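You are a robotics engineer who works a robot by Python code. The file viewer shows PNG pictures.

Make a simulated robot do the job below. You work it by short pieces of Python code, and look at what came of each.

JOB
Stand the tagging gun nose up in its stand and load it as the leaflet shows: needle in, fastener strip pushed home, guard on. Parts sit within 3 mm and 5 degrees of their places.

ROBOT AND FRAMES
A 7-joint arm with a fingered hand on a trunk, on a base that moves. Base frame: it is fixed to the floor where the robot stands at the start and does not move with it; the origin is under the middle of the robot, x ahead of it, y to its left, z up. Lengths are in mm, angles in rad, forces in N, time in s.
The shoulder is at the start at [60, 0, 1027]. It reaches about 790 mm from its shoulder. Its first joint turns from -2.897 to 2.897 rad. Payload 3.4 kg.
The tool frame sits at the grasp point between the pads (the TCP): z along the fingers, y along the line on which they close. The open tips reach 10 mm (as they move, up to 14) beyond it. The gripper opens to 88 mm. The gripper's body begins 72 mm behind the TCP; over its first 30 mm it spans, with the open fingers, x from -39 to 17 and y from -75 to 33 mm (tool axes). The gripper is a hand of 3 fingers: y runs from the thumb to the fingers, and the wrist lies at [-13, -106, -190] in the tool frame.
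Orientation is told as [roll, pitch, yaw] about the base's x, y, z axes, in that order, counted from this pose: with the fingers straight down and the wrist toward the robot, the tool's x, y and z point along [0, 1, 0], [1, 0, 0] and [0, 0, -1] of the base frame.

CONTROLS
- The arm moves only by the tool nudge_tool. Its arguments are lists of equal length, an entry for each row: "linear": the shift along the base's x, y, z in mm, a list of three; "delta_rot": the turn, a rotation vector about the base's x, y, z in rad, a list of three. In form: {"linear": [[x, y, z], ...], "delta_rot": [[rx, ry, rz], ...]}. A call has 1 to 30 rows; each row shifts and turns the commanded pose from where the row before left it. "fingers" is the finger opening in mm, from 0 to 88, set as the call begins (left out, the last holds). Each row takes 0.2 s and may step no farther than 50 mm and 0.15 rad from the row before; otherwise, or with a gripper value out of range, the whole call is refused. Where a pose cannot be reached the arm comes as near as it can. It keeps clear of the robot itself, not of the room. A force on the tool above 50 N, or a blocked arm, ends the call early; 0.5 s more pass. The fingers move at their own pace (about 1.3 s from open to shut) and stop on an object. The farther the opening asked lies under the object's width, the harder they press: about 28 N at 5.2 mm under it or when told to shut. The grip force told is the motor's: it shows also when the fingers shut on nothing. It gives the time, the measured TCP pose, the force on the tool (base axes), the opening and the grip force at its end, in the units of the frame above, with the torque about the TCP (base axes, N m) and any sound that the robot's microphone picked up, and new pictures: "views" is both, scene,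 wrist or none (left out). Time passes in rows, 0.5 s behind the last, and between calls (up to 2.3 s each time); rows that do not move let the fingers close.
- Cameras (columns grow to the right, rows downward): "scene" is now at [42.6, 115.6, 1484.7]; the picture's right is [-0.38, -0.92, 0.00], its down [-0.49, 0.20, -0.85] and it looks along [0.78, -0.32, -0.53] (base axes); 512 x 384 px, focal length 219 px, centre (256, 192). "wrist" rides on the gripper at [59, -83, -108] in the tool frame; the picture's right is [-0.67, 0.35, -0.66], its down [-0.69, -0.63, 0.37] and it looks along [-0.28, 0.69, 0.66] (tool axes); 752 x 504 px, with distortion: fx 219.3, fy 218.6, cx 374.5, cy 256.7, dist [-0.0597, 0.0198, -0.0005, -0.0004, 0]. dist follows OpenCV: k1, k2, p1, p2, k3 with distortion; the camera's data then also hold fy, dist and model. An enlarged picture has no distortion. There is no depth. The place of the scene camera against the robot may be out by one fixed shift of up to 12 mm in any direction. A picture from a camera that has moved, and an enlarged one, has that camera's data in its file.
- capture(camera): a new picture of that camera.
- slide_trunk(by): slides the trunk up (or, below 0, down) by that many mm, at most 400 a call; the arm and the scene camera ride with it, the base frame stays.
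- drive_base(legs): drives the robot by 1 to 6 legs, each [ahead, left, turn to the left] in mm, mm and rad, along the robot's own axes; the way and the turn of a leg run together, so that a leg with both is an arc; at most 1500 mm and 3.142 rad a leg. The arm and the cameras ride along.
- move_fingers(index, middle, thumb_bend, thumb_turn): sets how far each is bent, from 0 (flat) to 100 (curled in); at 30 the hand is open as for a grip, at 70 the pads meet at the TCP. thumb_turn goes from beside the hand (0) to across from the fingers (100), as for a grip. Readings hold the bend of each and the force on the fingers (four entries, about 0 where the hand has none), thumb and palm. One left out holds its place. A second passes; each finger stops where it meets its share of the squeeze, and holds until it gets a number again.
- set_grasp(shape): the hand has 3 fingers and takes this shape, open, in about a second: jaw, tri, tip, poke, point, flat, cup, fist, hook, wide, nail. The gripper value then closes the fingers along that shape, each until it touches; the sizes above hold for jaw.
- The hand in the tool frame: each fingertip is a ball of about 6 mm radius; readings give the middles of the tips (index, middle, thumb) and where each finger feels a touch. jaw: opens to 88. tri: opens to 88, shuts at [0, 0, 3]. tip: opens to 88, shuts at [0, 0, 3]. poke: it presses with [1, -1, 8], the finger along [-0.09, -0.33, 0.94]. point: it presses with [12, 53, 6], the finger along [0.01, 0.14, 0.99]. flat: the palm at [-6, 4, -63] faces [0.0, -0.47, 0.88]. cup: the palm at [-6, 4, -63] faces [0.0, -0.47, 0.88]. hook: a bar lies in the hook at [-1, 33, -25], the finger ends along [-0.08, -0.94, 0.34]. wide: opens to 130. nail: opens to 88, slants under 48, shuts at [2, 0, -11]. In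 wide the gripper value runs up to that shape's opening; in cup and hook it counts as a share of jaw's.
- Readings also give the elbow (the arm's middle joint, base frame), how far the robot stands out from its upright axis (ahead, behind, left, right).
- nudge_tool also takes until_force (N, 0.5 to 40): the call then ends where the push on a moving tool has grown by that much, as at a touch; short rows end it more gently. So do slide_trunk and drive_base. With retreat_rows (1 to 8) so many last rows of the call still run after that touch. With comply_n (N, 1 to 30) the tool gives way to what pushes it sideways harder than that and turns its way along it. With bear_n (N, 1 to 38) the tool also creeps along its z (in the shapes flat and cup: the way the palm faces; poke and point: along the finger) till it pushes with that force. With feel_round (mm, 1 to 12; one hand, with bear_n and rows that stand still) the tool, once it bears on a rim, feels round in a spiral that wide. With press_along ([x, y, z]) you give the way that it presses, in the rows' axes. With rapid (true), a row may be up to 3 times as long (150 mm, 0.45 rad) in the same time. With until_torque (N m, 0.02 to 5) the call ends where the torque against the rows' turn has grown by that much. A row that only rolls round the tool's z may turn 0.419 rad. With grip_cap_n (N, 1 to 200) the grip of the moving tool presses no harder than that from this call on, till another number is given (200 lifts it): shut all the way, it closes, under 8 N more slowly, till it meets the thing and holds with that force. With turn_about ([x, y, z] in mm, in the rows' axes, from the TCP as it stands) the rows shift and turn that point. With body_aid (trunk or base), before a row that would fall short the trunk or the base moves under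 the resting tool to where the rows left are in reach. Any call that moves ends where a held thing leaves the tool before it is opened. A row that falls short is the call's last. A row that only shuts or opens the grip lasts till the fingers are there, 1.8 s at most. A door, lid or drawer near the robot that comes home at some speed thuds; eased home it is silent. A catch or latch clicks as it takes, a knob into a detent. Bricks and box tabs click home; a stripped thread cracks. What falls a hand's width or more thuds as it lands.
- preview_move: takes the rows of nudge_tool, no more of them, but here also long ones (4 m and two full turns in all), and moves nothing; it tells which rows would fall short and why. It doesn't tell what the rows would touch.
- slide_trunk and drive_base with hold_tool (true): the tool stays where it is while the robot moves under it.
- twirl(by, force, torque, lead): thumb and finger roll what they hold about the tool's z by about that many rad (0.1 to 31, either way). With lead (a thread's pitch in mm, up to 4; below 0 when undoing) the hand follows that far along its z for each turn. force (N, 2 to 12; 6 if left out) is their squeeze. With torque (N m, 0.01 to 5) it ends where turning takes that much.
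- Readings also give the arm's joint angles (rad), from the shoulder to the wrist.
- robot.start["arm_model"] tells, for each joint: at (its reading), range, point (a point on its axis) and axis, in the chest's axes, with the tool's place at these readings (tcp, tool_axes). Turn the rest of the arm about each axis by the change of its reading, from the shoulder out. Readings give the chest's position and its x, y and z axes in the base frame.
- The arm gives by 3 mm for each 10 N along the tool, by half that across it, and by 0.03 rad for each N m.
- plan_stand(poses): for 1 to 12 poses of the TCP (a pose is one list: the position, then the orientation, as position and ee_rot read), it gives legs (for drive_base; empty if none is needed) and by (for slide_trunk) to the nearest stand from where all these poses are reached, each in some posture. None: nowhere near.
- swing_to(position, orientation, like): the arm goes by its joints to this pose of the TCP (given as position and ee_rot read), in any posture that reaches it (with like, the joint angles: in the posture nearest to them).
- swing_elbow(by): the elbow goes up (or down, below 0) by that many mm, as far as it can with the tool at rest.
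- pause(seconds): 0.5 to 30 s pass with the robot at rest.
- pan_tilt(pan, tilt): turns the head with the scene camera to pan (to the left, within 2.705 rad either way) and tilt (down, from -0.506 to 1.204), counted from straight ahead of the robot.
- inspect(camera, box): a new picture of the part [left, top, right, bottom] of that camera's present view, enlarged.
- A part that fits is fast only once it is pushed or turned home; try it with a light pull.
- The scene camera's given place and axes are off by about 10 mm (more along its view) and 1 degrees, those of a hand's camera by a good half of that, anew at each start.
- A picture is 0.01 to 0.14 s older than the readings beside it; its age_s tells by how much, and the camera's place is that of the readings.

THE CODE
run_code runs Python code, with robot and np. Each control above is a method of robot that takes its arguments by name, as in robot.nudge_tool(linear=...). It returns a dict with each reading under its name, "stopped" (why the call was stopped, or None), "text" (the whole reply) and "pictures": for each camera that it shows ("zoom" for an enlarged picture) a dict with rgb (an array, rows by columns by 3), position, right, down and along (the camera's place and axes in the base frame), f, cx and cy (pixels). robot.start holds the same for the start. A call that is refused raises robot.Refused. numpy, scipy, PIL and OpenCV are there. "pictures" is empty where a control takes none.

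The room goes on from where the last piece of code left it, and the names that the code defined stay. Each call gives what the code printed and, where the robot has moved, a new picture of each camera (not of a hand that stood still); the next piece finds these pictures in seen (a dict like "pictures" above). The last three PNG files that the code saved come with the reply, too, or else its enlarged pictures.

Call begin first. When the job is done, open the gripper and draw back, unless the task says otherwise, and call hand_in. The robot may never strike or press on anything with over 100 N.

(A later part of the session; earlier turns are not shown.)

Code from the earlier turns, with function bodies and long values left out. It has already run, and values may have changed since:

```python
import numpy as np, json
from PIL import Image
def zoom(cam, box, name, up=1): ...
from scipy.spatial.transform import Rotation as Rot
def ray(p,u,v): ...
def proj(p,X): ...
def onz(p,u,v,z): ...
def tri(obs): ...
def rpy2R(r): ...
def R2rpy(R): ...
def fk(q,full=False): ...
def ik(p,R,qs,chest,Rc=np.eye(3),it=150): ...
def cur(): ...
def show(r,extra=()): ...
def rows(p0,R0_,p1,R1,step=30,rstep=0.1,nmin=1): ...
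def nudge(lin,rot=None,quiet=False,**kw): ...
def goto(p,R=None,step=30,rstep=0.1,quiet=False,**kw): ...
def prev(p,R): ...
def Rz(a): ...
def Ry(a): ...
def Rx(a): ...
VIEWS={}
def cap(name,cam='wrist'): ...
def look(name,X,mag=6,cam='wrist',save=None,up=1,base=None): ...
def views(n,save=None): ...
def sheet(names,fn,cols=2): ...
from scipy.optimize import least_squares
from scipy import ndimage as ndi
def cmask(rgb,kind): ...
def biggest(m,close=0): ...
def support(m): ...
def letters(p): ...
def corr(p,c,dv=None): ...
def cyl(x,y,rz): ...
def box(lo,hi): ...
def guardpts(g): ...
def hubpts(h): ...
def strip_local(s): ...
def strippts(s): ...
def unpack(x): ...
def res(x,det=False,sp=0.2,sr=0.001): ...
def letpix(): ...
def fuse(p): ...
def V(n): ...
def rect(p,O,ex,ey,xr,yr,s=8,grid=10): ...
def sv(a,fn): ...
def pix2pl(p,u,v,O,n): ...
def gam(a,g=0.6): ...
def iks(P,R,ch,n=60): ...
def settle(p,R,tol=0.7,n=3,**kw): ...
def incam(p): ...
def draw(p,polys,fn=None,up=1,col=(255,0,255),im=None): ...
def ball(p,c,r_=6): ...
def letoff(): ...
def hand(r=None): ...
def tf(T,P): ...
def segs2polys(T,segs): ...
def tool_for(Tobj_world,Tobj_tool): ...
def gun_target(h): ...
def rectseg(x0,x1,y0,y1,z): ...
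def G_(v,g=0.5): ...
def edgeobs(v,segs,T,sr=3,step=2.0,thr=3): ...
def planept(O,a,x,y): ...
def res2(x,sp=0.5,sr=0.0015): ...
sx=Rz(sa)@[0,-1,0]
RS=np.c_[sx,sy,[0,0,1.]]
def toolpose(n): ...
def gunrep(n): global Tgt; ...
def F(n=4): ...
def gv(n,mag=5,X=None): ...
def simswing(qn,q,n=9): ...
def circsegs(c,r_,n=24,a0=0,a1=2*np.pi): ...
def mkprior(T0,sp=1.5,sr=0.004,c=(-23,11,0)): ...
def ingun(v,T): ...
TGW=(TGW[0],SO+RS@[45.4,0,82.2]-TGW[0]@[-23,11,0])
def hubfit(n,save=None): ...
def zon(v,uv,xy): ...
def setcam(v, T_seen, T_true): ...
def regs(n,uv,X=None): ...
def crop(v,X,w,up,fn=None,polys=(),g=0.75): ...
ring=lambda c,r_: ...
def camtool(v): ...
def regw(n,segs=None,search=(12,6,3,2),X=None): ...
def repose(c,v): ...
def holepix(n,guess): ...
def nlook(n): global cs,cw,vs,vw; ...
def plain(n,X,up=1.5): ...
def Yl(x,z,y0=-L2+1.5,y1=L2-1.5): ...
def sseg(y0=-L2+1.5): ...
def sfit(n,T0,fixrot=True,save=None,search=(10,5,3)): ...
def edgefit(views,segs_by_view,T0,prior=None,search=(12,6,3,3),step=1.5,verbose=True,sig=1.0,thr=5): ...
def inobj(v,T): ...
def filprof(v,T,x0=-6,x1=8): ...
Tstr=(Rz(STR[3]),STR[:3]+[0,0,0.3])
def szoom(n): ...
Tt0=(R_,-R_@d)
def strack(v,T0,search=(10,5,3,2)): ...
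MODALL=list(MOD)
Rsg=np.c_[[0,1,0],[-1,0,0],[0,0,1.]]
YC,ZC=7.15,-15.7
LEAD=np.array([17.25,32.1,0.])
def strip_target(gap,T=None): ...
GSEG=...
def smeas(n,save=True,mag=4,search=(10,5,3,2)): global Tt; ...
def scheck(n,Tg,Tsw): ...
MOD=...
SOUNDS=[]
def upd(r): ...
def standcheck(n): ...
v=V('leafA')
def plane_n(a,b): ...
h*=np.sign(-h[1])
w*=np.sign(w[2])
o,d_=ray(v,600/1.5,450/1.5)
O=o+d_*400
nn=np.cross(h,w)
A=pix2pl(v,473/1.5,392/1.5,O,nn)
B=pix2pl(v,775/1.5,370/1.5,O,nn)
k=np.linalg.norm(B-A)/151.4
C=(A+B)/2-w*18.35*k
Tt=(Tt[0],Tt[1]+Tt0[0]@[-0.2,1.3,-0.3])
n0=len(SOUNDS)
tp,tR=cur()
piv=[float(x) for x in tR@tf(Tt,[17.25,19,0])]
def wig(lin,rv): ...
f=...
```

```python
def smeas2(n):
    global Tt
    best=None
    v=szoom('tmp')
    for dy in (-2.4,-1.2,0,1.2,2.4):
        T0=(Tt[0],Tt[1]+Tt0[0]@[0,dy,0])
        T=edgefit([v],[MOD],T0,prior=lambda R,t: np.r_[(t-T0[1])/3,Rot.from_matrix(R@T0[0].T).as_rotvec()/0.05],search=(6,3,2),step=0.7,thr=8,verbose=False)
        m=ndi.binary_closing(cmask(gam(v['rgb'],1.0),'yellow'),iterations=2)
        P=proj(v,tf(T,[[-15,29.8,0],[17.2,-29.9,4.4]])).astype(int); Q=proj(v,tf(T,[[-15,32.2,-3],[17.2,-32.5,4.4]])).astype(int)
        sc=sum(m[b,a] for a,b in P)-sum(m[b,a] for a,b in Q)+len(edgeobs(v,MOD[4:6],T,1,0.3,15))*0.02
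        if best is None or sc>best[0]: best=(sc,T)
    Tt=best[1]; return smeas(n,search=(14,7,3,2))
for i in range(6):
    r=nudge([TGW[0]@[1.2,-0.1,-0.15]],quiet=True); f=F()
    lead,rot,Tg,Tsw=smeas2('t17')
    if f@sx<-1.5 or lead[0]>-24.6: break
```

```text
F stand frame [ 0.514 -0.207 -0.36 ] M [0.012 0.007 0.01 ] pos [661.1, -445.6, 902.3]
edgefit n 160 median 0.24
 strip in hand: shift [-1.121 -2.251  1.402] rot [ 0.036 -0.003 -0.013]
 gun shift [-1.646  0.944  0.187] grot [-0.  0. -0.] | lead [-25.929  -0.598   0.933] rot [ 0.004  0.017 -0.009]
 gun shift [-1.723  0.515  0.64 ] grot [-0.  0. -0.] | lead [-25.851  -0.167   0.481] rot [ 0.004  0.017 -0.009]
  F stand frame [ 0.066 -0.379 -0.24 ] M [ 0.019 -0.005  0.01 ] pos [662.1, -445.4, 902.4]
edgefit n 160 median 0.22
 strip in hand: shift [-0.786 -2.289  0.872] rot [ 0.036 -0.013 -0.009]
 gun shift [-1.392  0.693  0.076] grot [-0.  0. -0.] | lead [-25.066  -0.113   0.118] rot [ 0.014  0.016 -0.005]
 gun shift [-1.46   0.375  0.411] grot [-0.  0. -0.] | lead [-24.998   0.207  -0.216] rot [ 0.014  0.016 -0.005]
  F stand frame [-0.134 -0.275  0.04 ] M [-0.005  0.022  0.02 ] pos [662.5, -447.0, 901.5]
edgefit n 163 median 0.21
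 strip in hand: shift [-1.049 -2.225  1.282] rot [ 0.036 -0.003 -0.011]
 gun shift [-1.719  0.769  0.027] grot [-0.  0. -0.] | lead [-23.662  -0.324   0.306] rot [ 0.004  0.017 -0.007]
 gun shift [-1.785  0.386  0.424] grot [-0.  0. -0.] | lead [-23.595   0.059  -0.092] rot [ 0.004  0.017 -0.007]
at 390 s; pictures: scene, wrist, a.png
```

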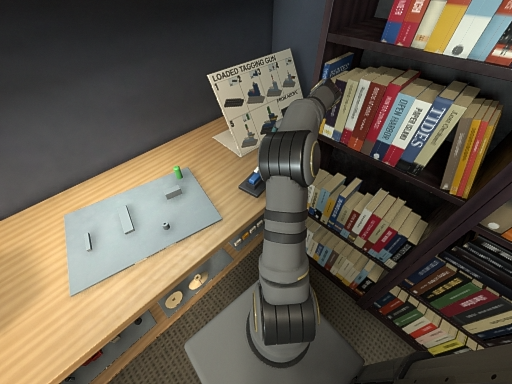

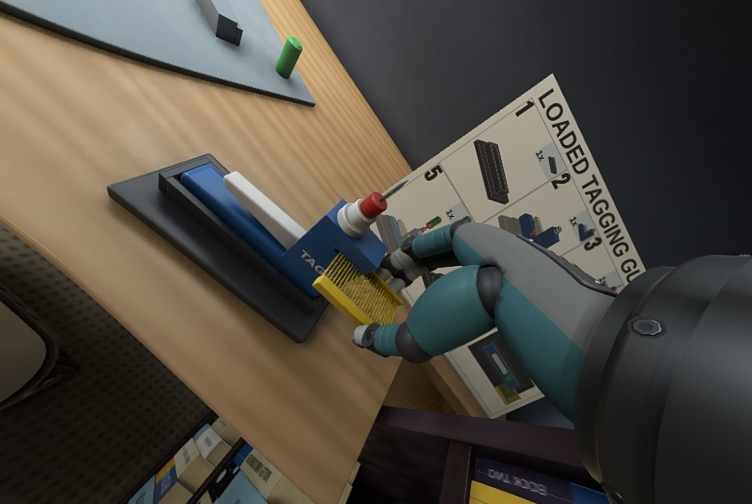

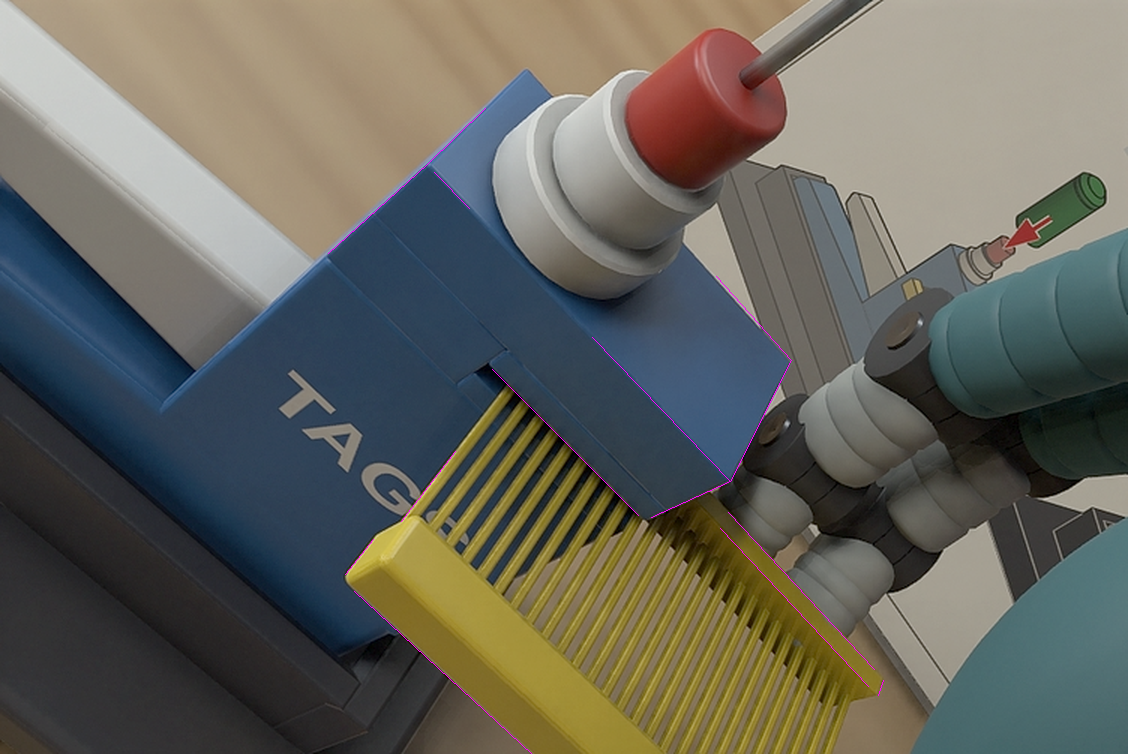

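```python
for i in range(8):
    r=nudge([TGW[0]@[-1.0,0.0,0.0]],quiet=True); f=F()
    if f@sx>1.2: break
lead,rot,Tg,Tsw=smeas2('t18')
r=nudge([[0,0,0]]*3,fingers=0,grip_cap_n=5,quiet=True); f=F()
r=nudge([[0,0,0]]*6,fingers=50,quiet=True); hand()
p=cap('t19'); z=look('t19z',tf(TGW,[-5,0,-12]),4,base=p,save='a.png',up=2); print(SOUNDS)
```

```text
F stand frame [ 0.377 -0.533  0.67 ] M [ 0.019 -0.005  0.02 ] pos [662.2, -447.7, 901.1]
  F stand frame [-0.186  0.039  0.29 ] M [0.005 0.019 0.   ] pos [661.1, -446.3, 900.3]
  F stand frame [0.218 0.201 0.05 ] M [-0.037 -0.021  0.03 ] pos [661.1, -446.1, 902.3]
  F stand frame [ 2.468 -0.09   0.3  ] M [-0.051  0.003 -0.06 ] pos [660.7, -445.6, 902.3]
edgefit n 159 median 0.08
 strip in hand: shift [-1.037 -2.445  1.419] rot [ 0.04  -0.006 -0.017]
 gun shift [-1.366  0.738  0.118] grot [-0.  0. -0.] | lead [-25.99   -0.628   0.884] rot [ 0.007  0.022 -0.014]
 gun shift [-1.475  0.177  0.696] grot [-0.  0. -0.] | lead [-25.879  -0.067   0.306] rot [ 0.007  0.022 -0.014]
  F stand frame [ 2.886 -0.23   0.87 ] M [-0.042 -0.082 -0.03 ] pos [660.1, -445.2, 902.9]
  tips [[7.0, 31.6, 3.6], [-7.0, 31.2, 3.5], [-0.8, -32.0, 2.8]] forces [0.1, 0.0, 0.0, 0.0, 0.0, 0.0] bend [47.0, 47.0, 46.0, 100.0]
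[]
at 400 s; pictures: scene, wrist, a.png
```

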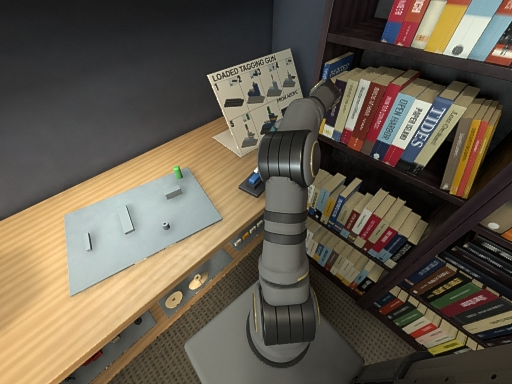

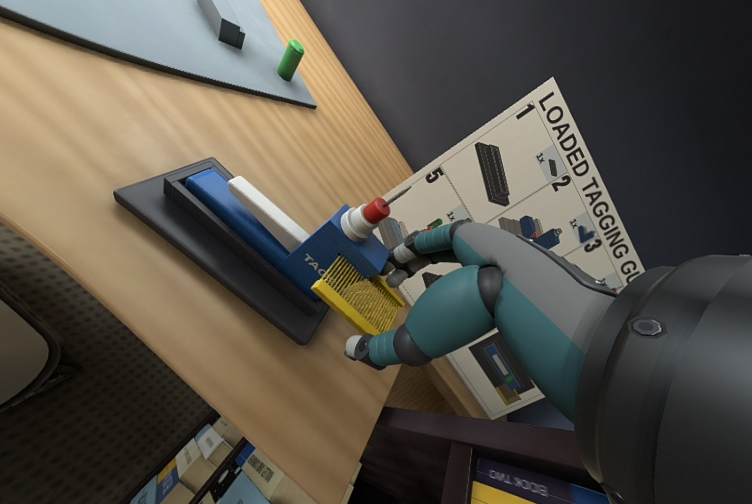

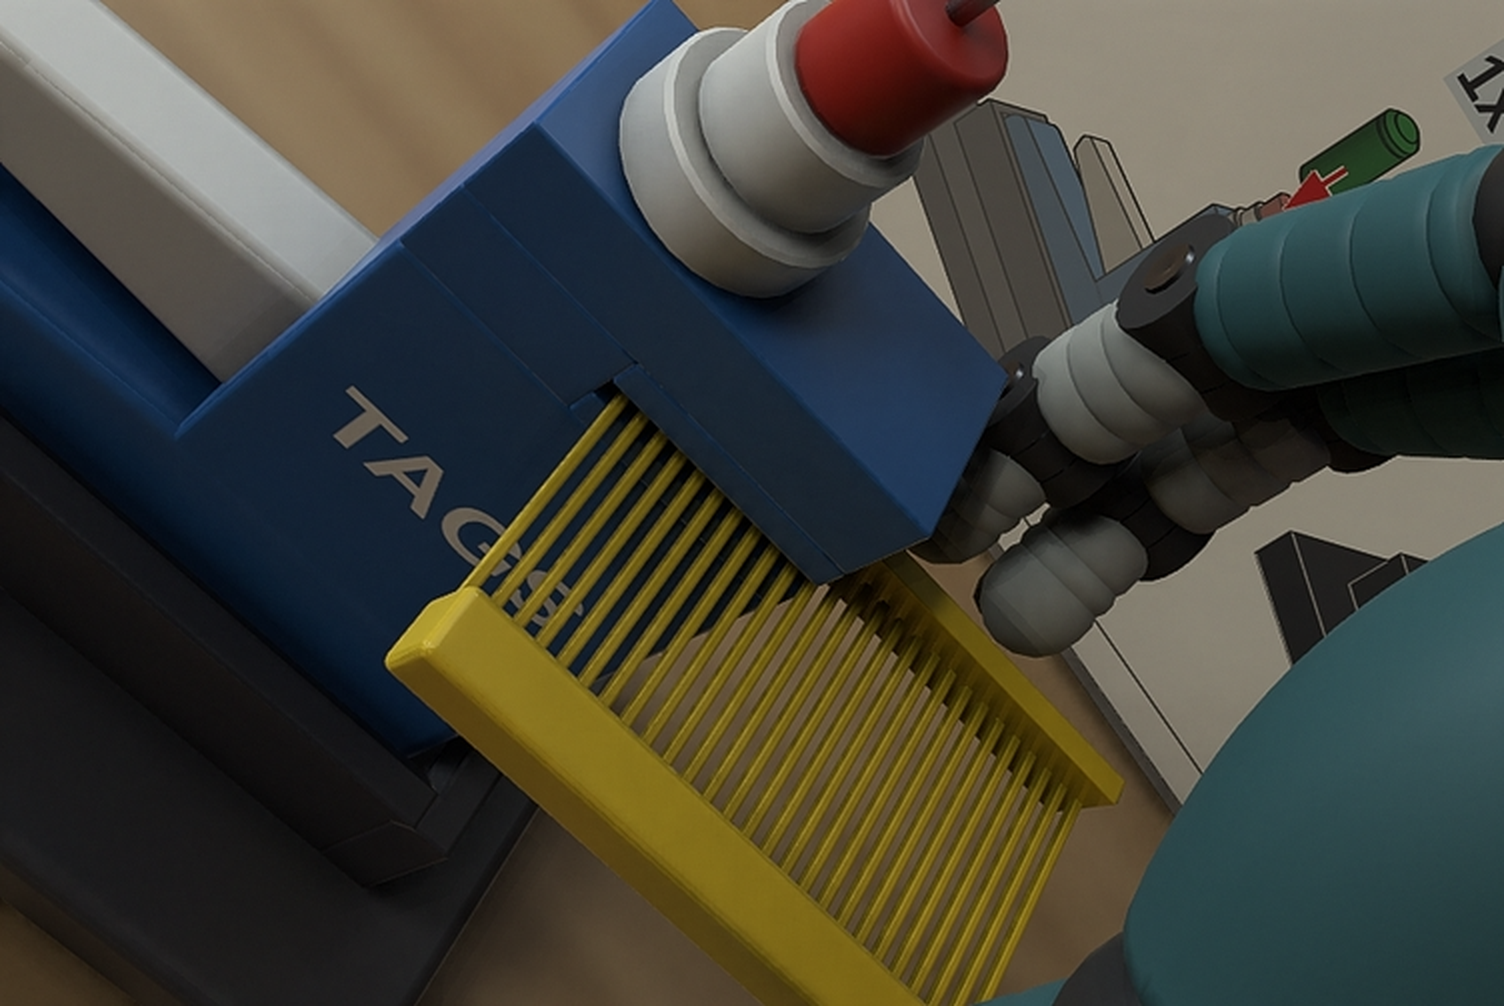

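```python
vv=G_(V('t19z'),0.7)
c=np.array([-5,7,-15.])
Tg=edgefit([vv],[GSEG],Tg,prior=lambda R,t: np.r_[(R@c+t-tf(Tg,c))/1.0,Rot.from_matrix(R@TGW[0].T).as_rotvec()/0.001],search=(14,7,3,2),step=1,sig=2.0)
def sworld(Tg,rv,dl):
    R=Tg[0]@Rot.from_rotvec(rv).as_matrix()@Rsg; return (R,tf(Tg,np.array([-25.9,YC,ZC])+dl)-R@LEAD)
SM=[MOD[0],MOD[1],MOD[2],MODALL[4],MOD[4],MOD[5],MOD[5],MOD[5],((-5,-30.7,0.2),(13,-30.7,0.2))]
def srep(Tg,T):
    print('  lead',(tf(T,LEAD)-Tg[1])@Tg[0]-[-26,YC,ZC],'centre',(T[1]-Tg[1])@Tg[0]-[-26+32.1,YC-17.25,ZC],'rot deg',np.degrees(Rot.from_matrix(Tg[0].T@T[0]@Rsg.T).as_rotvec()),np.degrees(Rot.from_matrix(Tg[0].T@T[0]@Rsg.T).magnitude()).round(2))
for rv in ([0.1,0.04,0],[0.14,0.05,0],[0.07,0.02,0.02]):
    T0=sworld(Tg,rv,[0,0,0.5])
    T=edgefit([vv],[SM[:8]],T0,prior=lambda R,t: np.r_[(R@LEAD+t-tf(T0,LEAD))/0.5,Rot.from_matrix(R@T0[0].T).as_rotvec()/0.05],search=(16,8,4,2),step=0.7,thr=8)
    srep(Tg,T)
draw(vv,segs2polys(Tg,GSEG)+segs2polys(T,SM),'a.png',up=2)
```

```text
edgefit n 131 median 0.25
edgefit n 173 median 0.03
  lead [ 0.265 -0.415  0.731] centre [ 0.253 -0.222 -1.981] rot deg [7.943 0.59  0.009] 7.96
edgefit n 173 median 0.02
  lead [ 0.276 -0.402  0.736] centre [ 0.262 -0.209 -2.004] rot deg [8.021 0.597 0.002] 8.04
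edgefit n 173 median 0.01
  lead [ 0.25  -0.451  0.755] centre [ 0.235 -0.272 -1.911] rot deg [ 7.82   0.571 -0.007] 7.84
at 400 s; pictures: a.png
```

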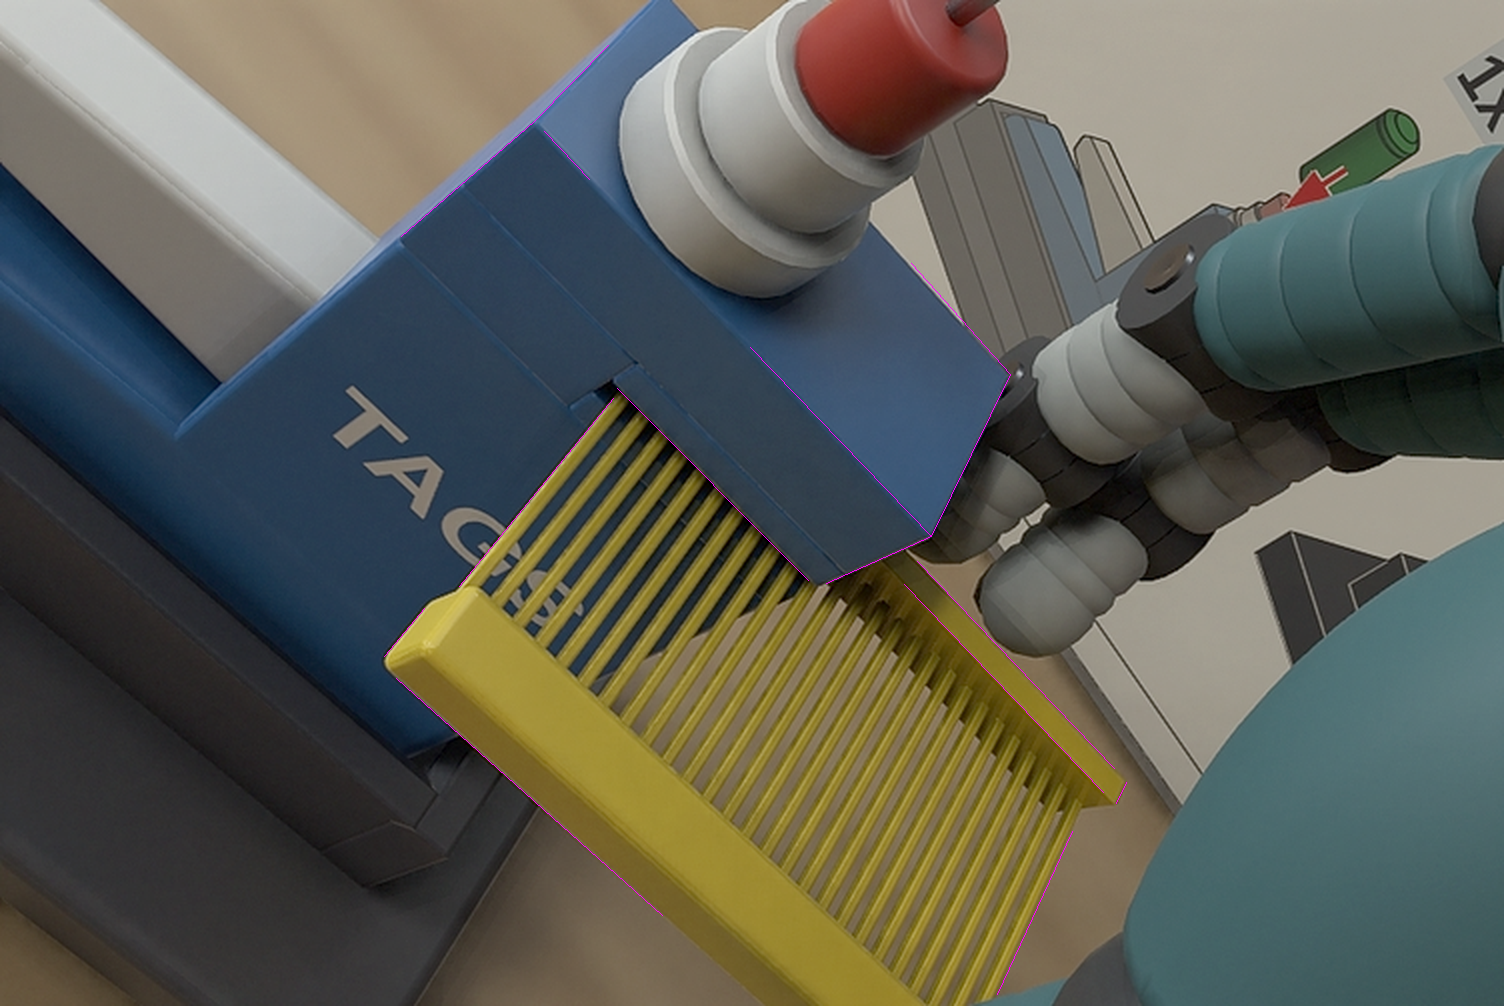

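```python
ims=[]
for n in ['v5strip','v4strip','v6strip']:
    ims.append(crop(V(n),tf(Tstr,[17,-30,0]),100,5,g=0.8)[1])
ims2=[]
for n in ['v5strip','v4strip','v6strip']:
    ims2.append(crop(V(n),tf(Tstr,[17,30,0]),100,5,g=0.8)[1])
sv(np.vstack([np.hstack(ims),np.hstack(ims2)]),'a.png')
a=Image.fromarray(gam(VIEWS['leafA']['rgb'],0.6)).crop((50,190,250,360)).resize((1200,1020),Image.LANCZOS); a.save('b.png')
```

```text
at 400 s; pictures: a.png, b.png
```

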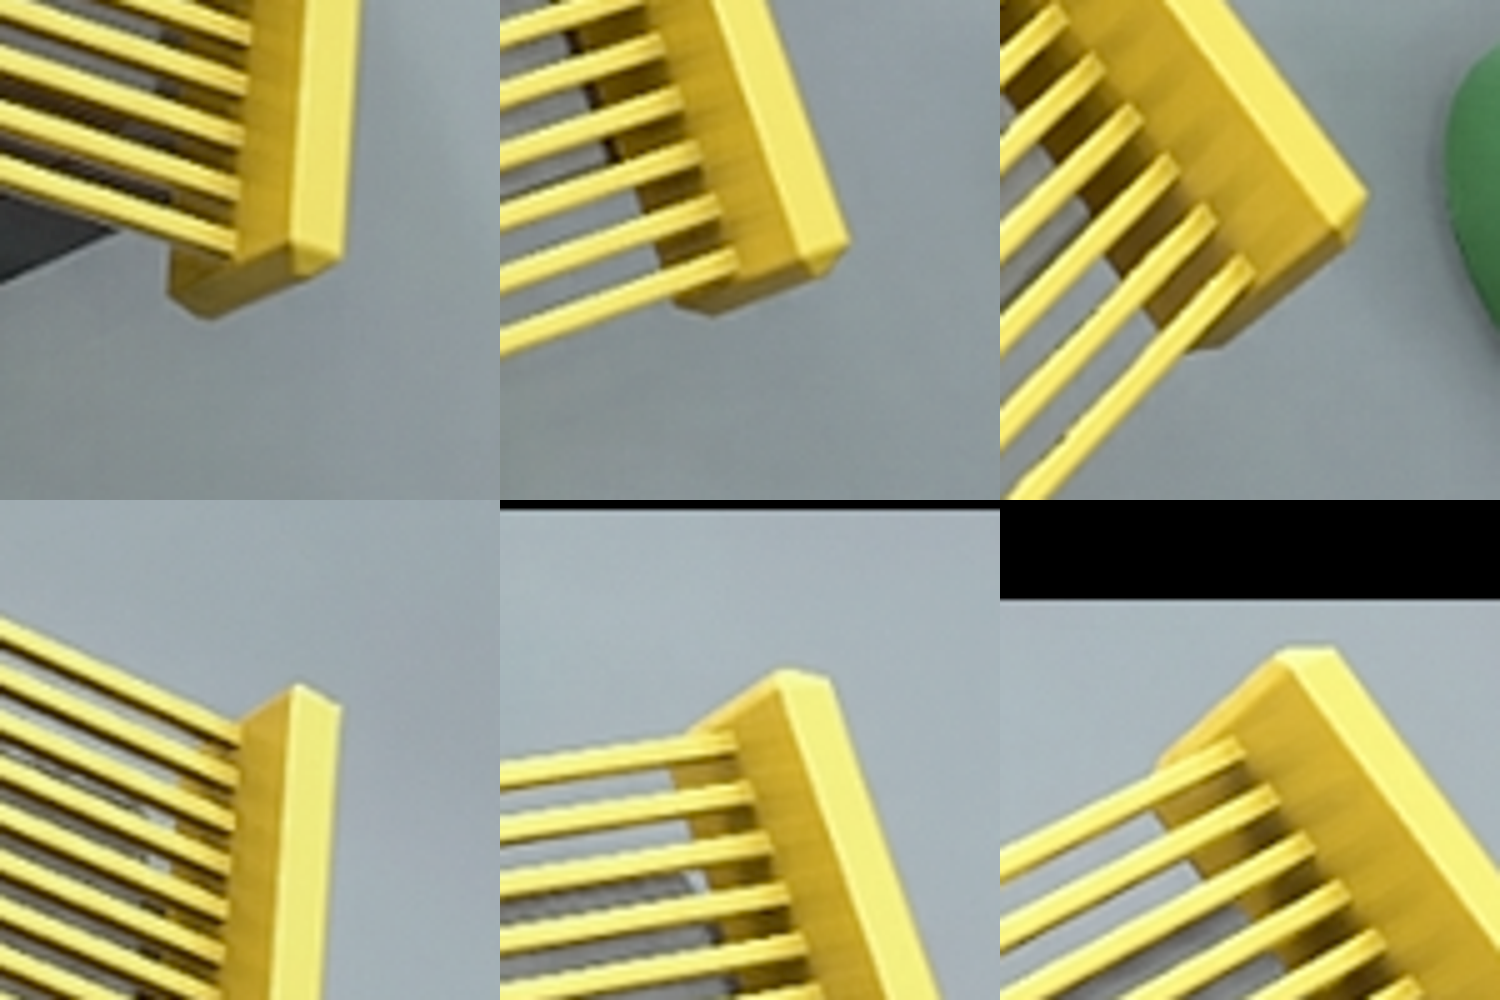

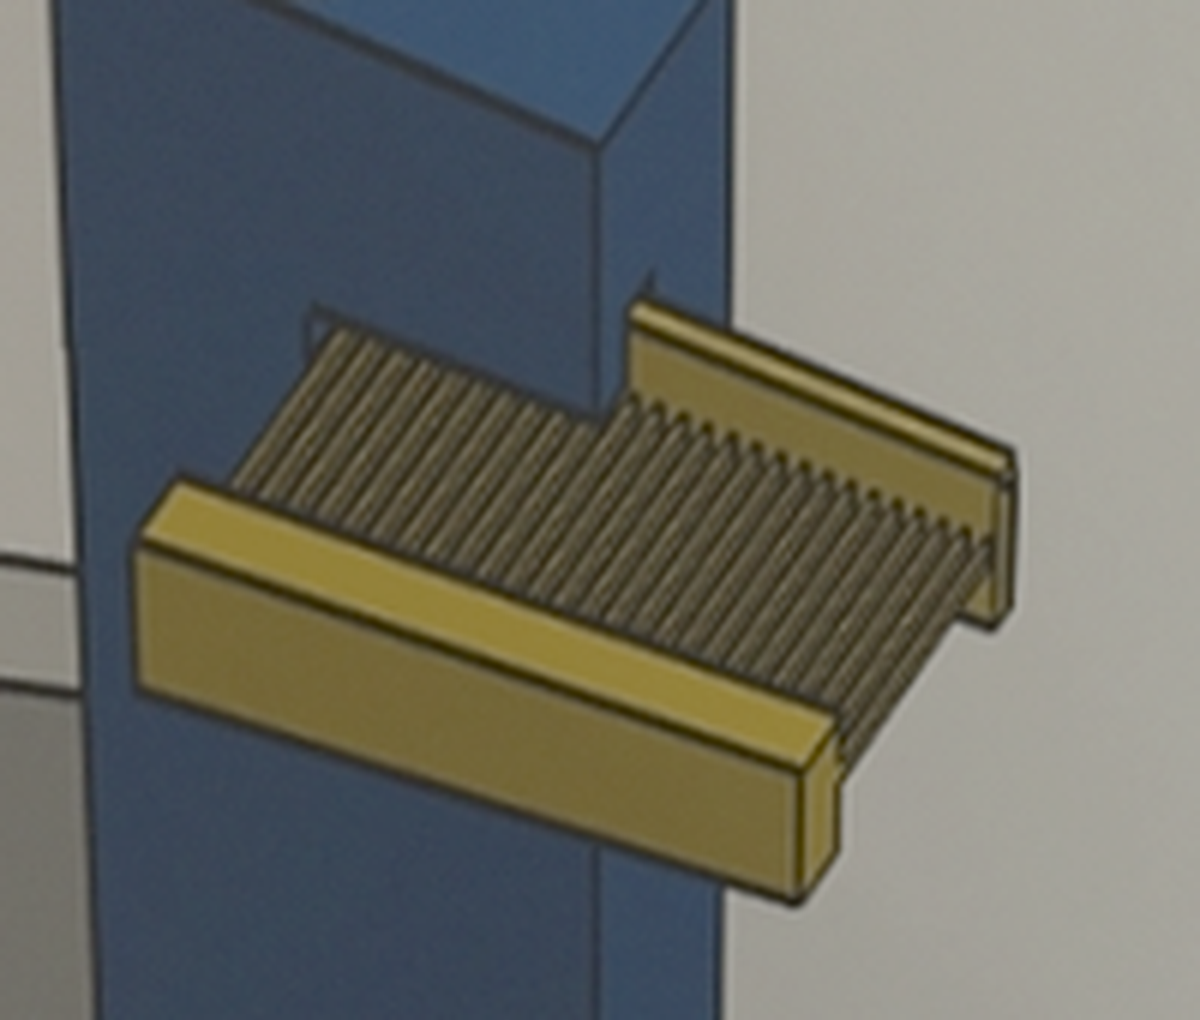

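```python
FY=-30.15+np.arange(26)*(60.35/25)
def yel(rgb):
    f=rgb.astype(float); return ndi.gaussian_filter(np.clip((np.minimum(f[...,0],f[...,1]*1.15)-f[...,2])/(f.sum(2)+30),0,1),0.6)
def filobs(v,T,xs=(-8,-5,-2,1,4),idx=range(26),Y=None):
    Y=yel(v['rgb']) if Y is None else Y; out=[]
    ss=np.linspace(-1.2,1.2,33)
    for i in idx:
        for x in xs:
            pr=0; ok=True
            for dx in (-0.7,0,0.7):
                uv=proj(v,tf(T,np.c_[x+dx+0*ss,FY[i]+ss,0*ss]))-.5
                if uv.min()<2 or uv[:,0].max()>Y.shape[1]-3 or uv[:,1].max()>Y.shape[0]-3: ok=False;break
                pr=pr+ndi.map_coordinates(Y,[uv[:,1],uv[:,0]],order=1)/3
            if not ok: continue
            hi=pr.max(); l,r_=pr[:12].min(),pr[-12:].min()
            if hi<0.25 or hi-max(l,r_)<0.07: continue
            k=int(np.argmax(pr)); a=k;b=k; tl,tr=(hi+l)/2,(hi+r_)/2
            while a>0 and pr[a]>tl: a-=1
            while b<32 and pr[b]>tr: b+=1
            if pr[a]>tl or pr[b]>tr: continue
            sa_=np.interp(tl,pr[a:a+2],ss[a:a+2]); sb=np.interp(tr,pr[b-1:b+1][::-1],ss[b-1:b+1][::-1])
            out.append((np.array([x,FY[i],0]),proj(v,tf(T,[x,FY[i]+(sa_+sb)/2,0]))[0]))
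    return out
LONG=[(MODALL[0][0],MODALL[0][0]+(MODALL[0][1]-MODALL[0][0])*0.45),(MODALL[1][0],MODALL[1][0]+(MODALL[1][1]-MODALL[1][0])*0.45),(MODALL[2][0]+(MODALL[2][1]-MODALL[2][0])*0.1,MODALL[2][1])]
def ftrack(v,T0,its=(8,4,2,2),idx=range(25),verbose=False):
    R,t=T0; Y=yel(v['rgb'])
    for sr in its:
        fo=filobs(v,(R,t),idx=idx,Y=Y); eo=edgeobs(v,LONG,(R,t),sr,0.7,6)
        P=[];N=[];U=[]
        for M,uv in fo:
            a,b=proj(v,tf((R,t),[M,M+[1,0,0]])); d=(b-a)/np.linalg.norm(b-a); P.append(M);N.append([-d[1],d[0]]);U.append(uv)
        for i,f_,nv,uv in eo: P.append(LONG[i][0]*(1-f_)+LONG[i][1]*f_);N.append(nv);U.append(uv)
        P,N,U=map(np.array,(P,N,U))
        mk=lambda x:(Rot.from_rotvec(x[3:]).as_matrix()@R,t+x[:3])
        e=lambda x:((proj(v,tf(mk(x),P))-U)*N).sum(1)
        x=np.zeros(6); w=np.ones(len(P))
        for it in range(5):
            x=least_squares(lambda x:np.r_[e(x)*w,x[:3]/3,x[3:]/0.05],x,x_scale=[1,1,1,.02,.02,.02]).x; w=1/np.sqrt(1+(e(x)/max(0.6,sr/4))**2)
        ee=e(x); R,t=mk(x)
    if verbose: print('  ftrack',len(fo),len(eo),np.median(np.abs(ee[:len(fo)])).round(2),np.median(np.abs(ee[len(fo):])).round(2))
    return R,t
def rel(T): return Tt0[0].T@(T[1]-Tt0[1]),Rot.from_matrix(Tt0[0].T@T[0]).as_rotvec()
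T=Tt0
for n in ['sref','sg1','sg3','t1s','t4s','t5s','t6s']:
    T=ftrack(incam(VIEWS[n]),T,verbose=True); print(n,*rel(T))
for n,dy in [('t7s',-0.7),('t8s',-2.2),('t14s',-2.6),('t16s',-2.6),('t18s',-2.4)]:
    T2=ftrack(incam(VIEWS[n]),(T[0],T[1]+Tt0[0]@[0,dy,0]),verbose=True); print(n,*rel(T2))
    tp,tR=toolpose(n[:-1]); print('      rot vs gun',Rot.from_matrix(TGW[0].T@tR@T2[0]@Rsg.T).as_rotvec())
```

```text
ftrack 124 111 0.06 0.01
sref [ 0.273 -0.05  -0.372] [ 0.001 -0.006  0.002]
  ftrack 122 111 0.06 0.01
sg1 [ 0.19   0.123 -0.203] [ 0.003  0.006 -0.008]
  ftrack 116 111 0.02 0.01
sg3 [-0.178 -0.534 -0.288] [-0.007 -0.     0.007]
  ftrack 121 111 0.02 0.01
t1s [-0.102 -0.169 -0.223] [ 0.007  0.004 -0.004]
  ftrack 121 111 0.04 0.24
t4s [-0.054 -0.204 -0.296] [ 0.005  0.004 -0.003]
  ftrack 121 111 0.04 0.24
t5s [-0.072 -0.238 -0.324] [ 0.005  0.004 -0.001]
  ftrack 121 111 0.03 0.23
t6s [-0.276 -0.249 -0.206] [0.007 0.001 0.003]
  ftrack 120 111 0.05 0.01
t7s [-0.396 -0.818  0.181] [ 0.027 -0.005 -0.023]
      rot vs gun [ 0.017  0.017 -0.027]
  ftrack 119 111 0.05 0.01
t8s [-0.857 -2.31   0.579] [ 0.029 -0.014 -0.016]
      rot vs gun [ 0.027  0.016 -0.023]
  ftrack 117 111 0.05 0.01
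t14s [-0.715 -2.673  1.014] [ 0.038 -0.017 -0.015]
      rot vs gun [ 0.017  0.012 -0.015]
  ftrack 118 111 0.05 0.01
t16s [-0.6  -2.7   0.91] [ 0.044 -0.016 -0.018]
      rot vs gun [ 0.018  0.027 -0.015]
  ftrack 118 111 0.06 0.23
t18s [-0.609 -2.585  0.819] [ 0.039 -0.016 -0.017]
      rot vs gun [ 0.017  0.021 -0.014]
at 400 s; pictures: none, as the robot has not moved
```

```python
def gfit(n,T0,search=(14,7,3,2)):
    vv=G_(V(n+'z'),0.7); c=np.array([-5,7,-15.]); u=tf(TGW,c)-vv['position']; u/=np.linalg.norm(u)
    def pr(R,t):
        e=R@c+t-tf(T0,c); return np.r_[e/3,[e@u/0.6],Rot.from_matrix(R@TGW[0].T).as_rotvec()/0.001]
    return edgefit([vv],[GSEG],T0,prior=pr,search=search,step=1,verbose=False,sig=2.0)
TGW1=(TGW[0],TGW[1]+RS@[-1.5,0.5,0.3])
def meas(n,wide=False,pr=True):
    global Tt,Tg
    p=cap(n); z=look(n+'z',tf(TGW,[-8,3,-10]),4,base=p); v=szoom(n+'s')
    Tg=gfit(n,TGW1)
    tp,tR=toolpose(n)
    # start from the last pose in the hand; settle the place along the slot by the strip's left end
    Tt=ftrack(v,Tt,its=(10,5,2,2))
    best=[]
    for k in (-1,0,1):
        T=(Tt[0],Tt[1]+Tt[0]@[0,k*2.414,0]); o=edgeobs(v,[MODALL[5],MODALL[6]],T,2,0.3,12); 
        m=yel(v['rgb']); a=proj(v,tf(T,[[-15,29.6,3],[-15,32.3,-3.3]])).astype(int)
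        best.append(m[a[0,1],a[0,0]]-m[a[1,1],a[1,0]]+0.01*len(o))
    k=int(np.argmax(best))-1
    if k: Tt=ftrack(v,(Tt[0],Tt[1]+Tt[0]@[0,k*2.414,0]),its=(3,2))
    Tsw=(tR@Tt[0],tR@Tt[1]+tp)
    lead=(tf(Tsw,LEAD)-Tg[1])@Tg[0]-[0,YC,ZC]; rot=Rot.from_matrix(Tg[0].T@Tsw[0]@Rsg.T).as_rotvec()
    mid=(tf(Tsw,[17.25,19,0])-Tg[1])@Tg[0]-[0,YC,ZC]
    if pr: print('  lead',lead,'rot',rot,'| gun',(tf(Tg,[-5,7,-15])-tf(TGW,[-5,7,-15]))@RS,'| in hand',*rel(Tt))
    draw(G_(V(n+'z'),0.7),segs2polys(Tg,GSEG)+segs2polys(Tsw,LONG+[MODALL[4],MODALL[5],MODALL[6]]),'a.png',up=1.5)
    return lead,rot,Tsw
Td=sworld(Tg,[0.139,0.01,0],[0.1,-0.3,0.6])
tp,tR=toolpose('t19'); Tt=(tR.T@Td[0],tR.T@(Td[1]-tp))
lead,rot,Tsw=meas('u1')
Tw=(Tt0[0],-Tt0[0]@np.array([0.3,-15,3.3]))
Pt,Rt=tool_for(Tsw,Tw); tp,tR=toolpose('u1'); print(Pt-tp,Rot.from_matrix(Rt@tR.T).as_rotvec())
mv=Pt-tp; rv=Rot.from_matrix(Rt@tR.T).as_rotvec()
r=nudge([mv/5]*5+[[0,0,0]],[rv/5]*5+[[0,0,0]],until_force=2.5)
tp,tR=cur(); Tt=(tR.T@Tsw[0],tR.T@(Tsw[1]-tp))
lead,rot,Tsw=meas('u2')
```

```text
lead [-25.711  -0.38    0.795] rot [0.153 0.015 0.002] | gun [-2.457 -0.415  0.154] | in hand [-0.814 -3.736 -1.218] [ 0.034 -0.152 -0.004]
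[-0.43  -4.335 -1.863] [ 0.073 -0.138 -0.001]
t 401.6 stopped: None position=[659.2, -447.5, 900.5] ee_rot=[0.01, -0.151, 0.263] ft_force=[-0.4, 0.1, 0.2] moment=[-0.01, -0.03, 0.01] gripper_width=51.2 grip_force=0.1
  lead [-25.627  -0.043   0.459] rot [0.151 0.012 0.002] | gun [-1.604 -0.656 -0.584] | in hand [ 0.287 -1.327 -0.209] [-0.002 -0.004 -0.001]
at 402 s; pictures: scene, wrist, a.png
```

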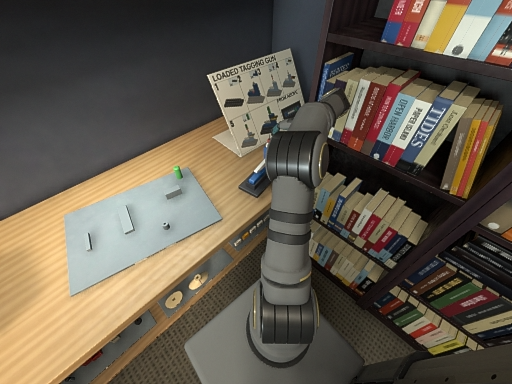

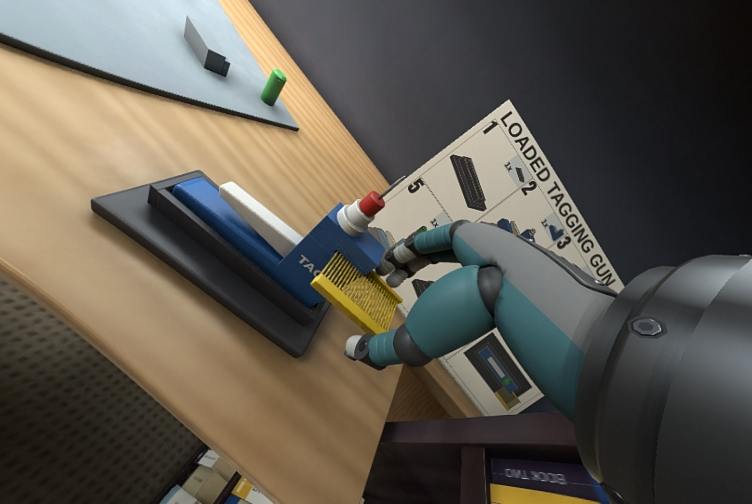

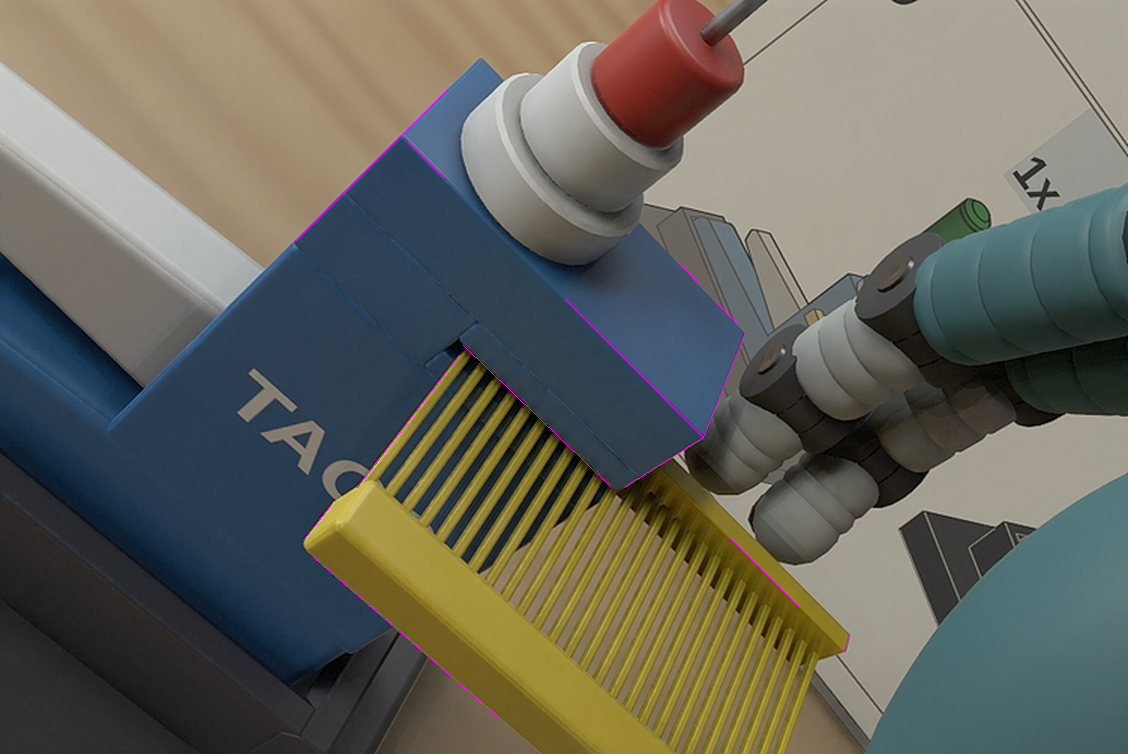

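```python
r=nudge([[0,0,0]]*3,fingers=42,quiet=True)
r=nudge([[0,0,0]]*8,fingers=0,grip_cap_n=7.5,quiet=True)
r=nudge([[0,0,0]]*3,fingers=0,grip_cap_n=22,quiet=True); hand(); f=F()
lead,rot,Tsw=meas('u3')
def trim(lead,rot,x=0,gain=1.0,gl=0.7,tgt=(0,0)):
    tp,tR=cur(); piv=[float(a) for a in tR@tf(Tt,[17.25,25,0])]
    mv=TGW[0]@np.array([x,gl*(tgt[0]-lead[1]),gl*(tgt[1]-lead[2])]); rv=TGW[0]@(-gain*np.array(rot))
    k=int(max(1,np.ceil(np.linalg.norm(rv)/0.025)))
    return nudge([mv/k]*k,[rv/k]*k,turn_about=piv,quiet=True)
trim(lead,rot,x=1.0); f=F(); lead,rot,Tsw=meas('u4')
for i in range(3):
    trim(lead,rot,x=0,gain=0.8); f=F(); lead,rot,Tsw=meas('u5')
    if np.linalg.norm(rot)<0.008: break
print(SOUNDS)
```

```text
tips [[7.4, 20.8, 2.9], [-7.4, 20.6, 3.0], [0.9, -23.3, 2.4]] forces [10.8, 10.4, 0.0, 0.0, 21.0, 0.1] bend [56.0, 56.0, 56.0, 100.0]
   touch [[6.7, 18.1, 3.6], [-6.9, 18.6, 3.0], [0.1, -19.4, 2.6]]
  F stand frame [ 0.075 -0.03  -0.07 ] M [ 0.029 -0.008  0.   ] pos [659.2, -447.5, 900.7]
  lead [-25.335   0.13    0.149] rot [0.144 0.01  0.   ] | gun [-1.527 -0.747 -0.617] | in hand [ 0.257 -1.629 -0.473] [-0.003  0.004 -0.002]
  F stand frame [0.122 0.071 0.16 ] M [ 0.01  -0.003 -0.01 ] pos [661.1, -448.9, 903.8]
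  lead [-24.114  -0.208   0.006] rot [ 0.001  0.005 -0.004] | gun [-1.022  0.324  0.606] | in hand [ 0.14  -1.575 -0.388] [-0.002  0.003 -0.003]
  F stand frame [ 0.042 -0.156 -0.02 ] M [-0.036  0.02   0.01 ] pos [661.1, -448.9, 903.8]
  lead [-24.11   -0.203   0.027] rot [ 0.001  0.005 -0.004] | gun [-1.02   0.327  0.583] | in hand [ 0.143 -1.578 -0.393] [-0.002  0.003 -0.004]
[]
at 410 s; pictures: scene, wrist, a.png
```

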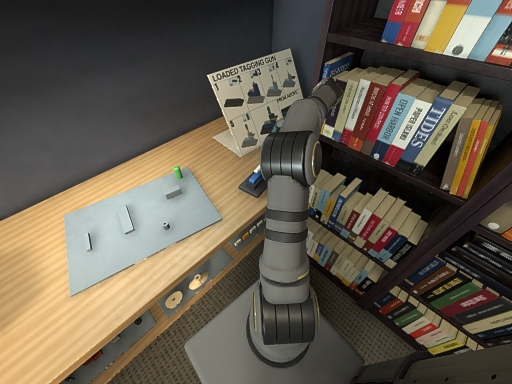

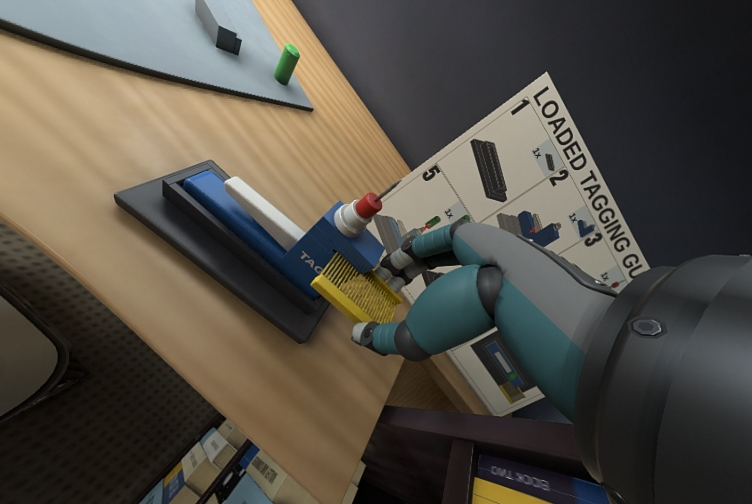

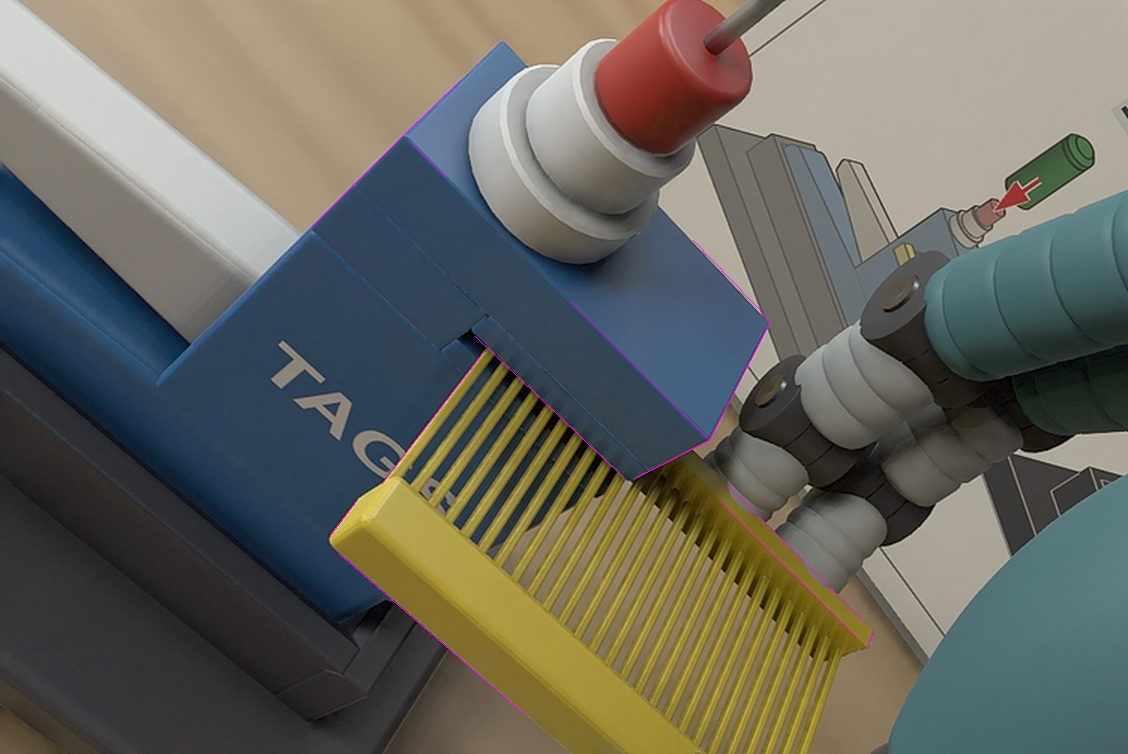

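```python
n0=len(SOUNDS)
for i in range(12):
    trim(lead,rot,x=-0.9,gain=0.8,gl=0.5); f=F(); lead,rot,Tsw=meas('u6')
    if len(SOUNDS)>n0 or f@sx>9: break
print(SOUNDS)
```

```text
F stand frame [ 0.183 -0.286  0.01 ] M [0.017 0.026 0.   ] pos [660.2, -447.8, 903.0]
  lead [-25.083   0.223  -0.266] rot [-0.001 -0.007  0.006] | gun [-1.137 -0.585  0.746] | in hand [ 0.155 -1.59  -0.42 ] [-0.003  0.003 -0.004]
  F stand frame [-0.128 -0.132 -0.07 ] M [0.   0.   0.04] pos [659.7, -448.0, 902.7]
  lead [-24.988  -0.054  -0.148] rot [ 0.001  0.001 -0.   ] | gun [-1.114 -0.559  0.72 ] | in hand [ 0.165 -1.597 -0.431] [-0.003  0.004 -0.003]
  F stand frame [ 1.139 -0.072 -0.24 ] M [-0.012 -0.007  0.01 ] pos [660.0, -447.8, 904.2]
  lead [-25.698   0.005  -0.526] rot [ 0.001  0.002 -0.005] | gun [-1.031 -0.195  0.858] | in hand [ 0.192 -1.732 -0.404] [-0.002  0.003 -0.007]
  F stand frame [ 2.106  0.264 -0.12 ] M [ 0.003  0.01  -0.01 ] pos [658.8, -446.1, 902.8]
  lead [-25.63   -0.217  -0.495] rot [ 0.003  0.008 -0.007] | gun [-2.103 -0.603  0.635] | in hand [ 0.218 -1.828 -0.3  ] [ 0.004  0.002 -0.01 ]
  F stand frame [2.918 0.247 0.54 ] M [ 0.032  0.002 -0.07 ] pos [658.5, -446.0, 902.9]
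  lead [-25.657  -0.314  -0.407] rot [ 0.002  0.007 -0.007] | gun [-2.264 -0.549  0.922] | in hand [ 0.331 -1.937 -0.118] [ 0.016  0.001 -0.016]
  F stand frame [3.197 0.402 0.61 ] M [ 0.022  0.005 -0.06 ] pos [659.3, -445.6, 905.3]
  lead [-25.758  -0.747   0.018] rot [-0.004  0.002 -0.004] | gun [-2.591  0.122  2.205] | in hand [ 0.294 -1.981 -0.026] [ 0.017 -0.001 -0.018]
  F stand frame [ 4.204 -0.132  1.07 ] M [ 0.017  0.026 -0.08 ] pos [659.8, -444.5, 905.9]
  lead [-25.789  -0.971   0.122] rot [-0.009 -0.004  0.014] | gun [-2.248  0.055  2.798] | in hand [ 0.094 -2.517  0.028] [0.012 0.005 0.001]
  F stand frame [ 5.672 -0.486  1.96 ] M [ 0.036 -0.02  -0.06 ] pos [658.4, -443.8, 905.9]
  lead [-25.976  -1.299   0.549] rot [0.008 0.001 0.007] | gun [-2.553 -0.009  2.783] | in hand [-0.096 -2.646  0.047] [0.012 0.002 0.001]
  F stand frame [ 7.331 -0.983  2.92 ] M [ 0.024 -0.027 -0.06 ] pos [658.4, -443.4, 905.9]
  lead [-25.909  -1.047   0.411] rot [0.002 0.004 0.002] | gun [-2.931  0.01   2.459] | in hand [-0.198 -2.94   0.226] [ 0.017 -0.     0.002]
  F stand frame [ 9.428 -1.224  3.9  ] M [ 0.058 -0.015 -0.04 ] pos [660.1, -443.1, 905.2]
  lead [-25.772  -0.75    0.08 ] rot [ 0.007 -0.004 -0.012] | gun [-2.905  0.746  2.697] | in hand [-0.486 -2.901  0.488] [ 0.011 -0.005 -0.011]
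[]
at 426 s; pictures: scene, wrist, a.png
```

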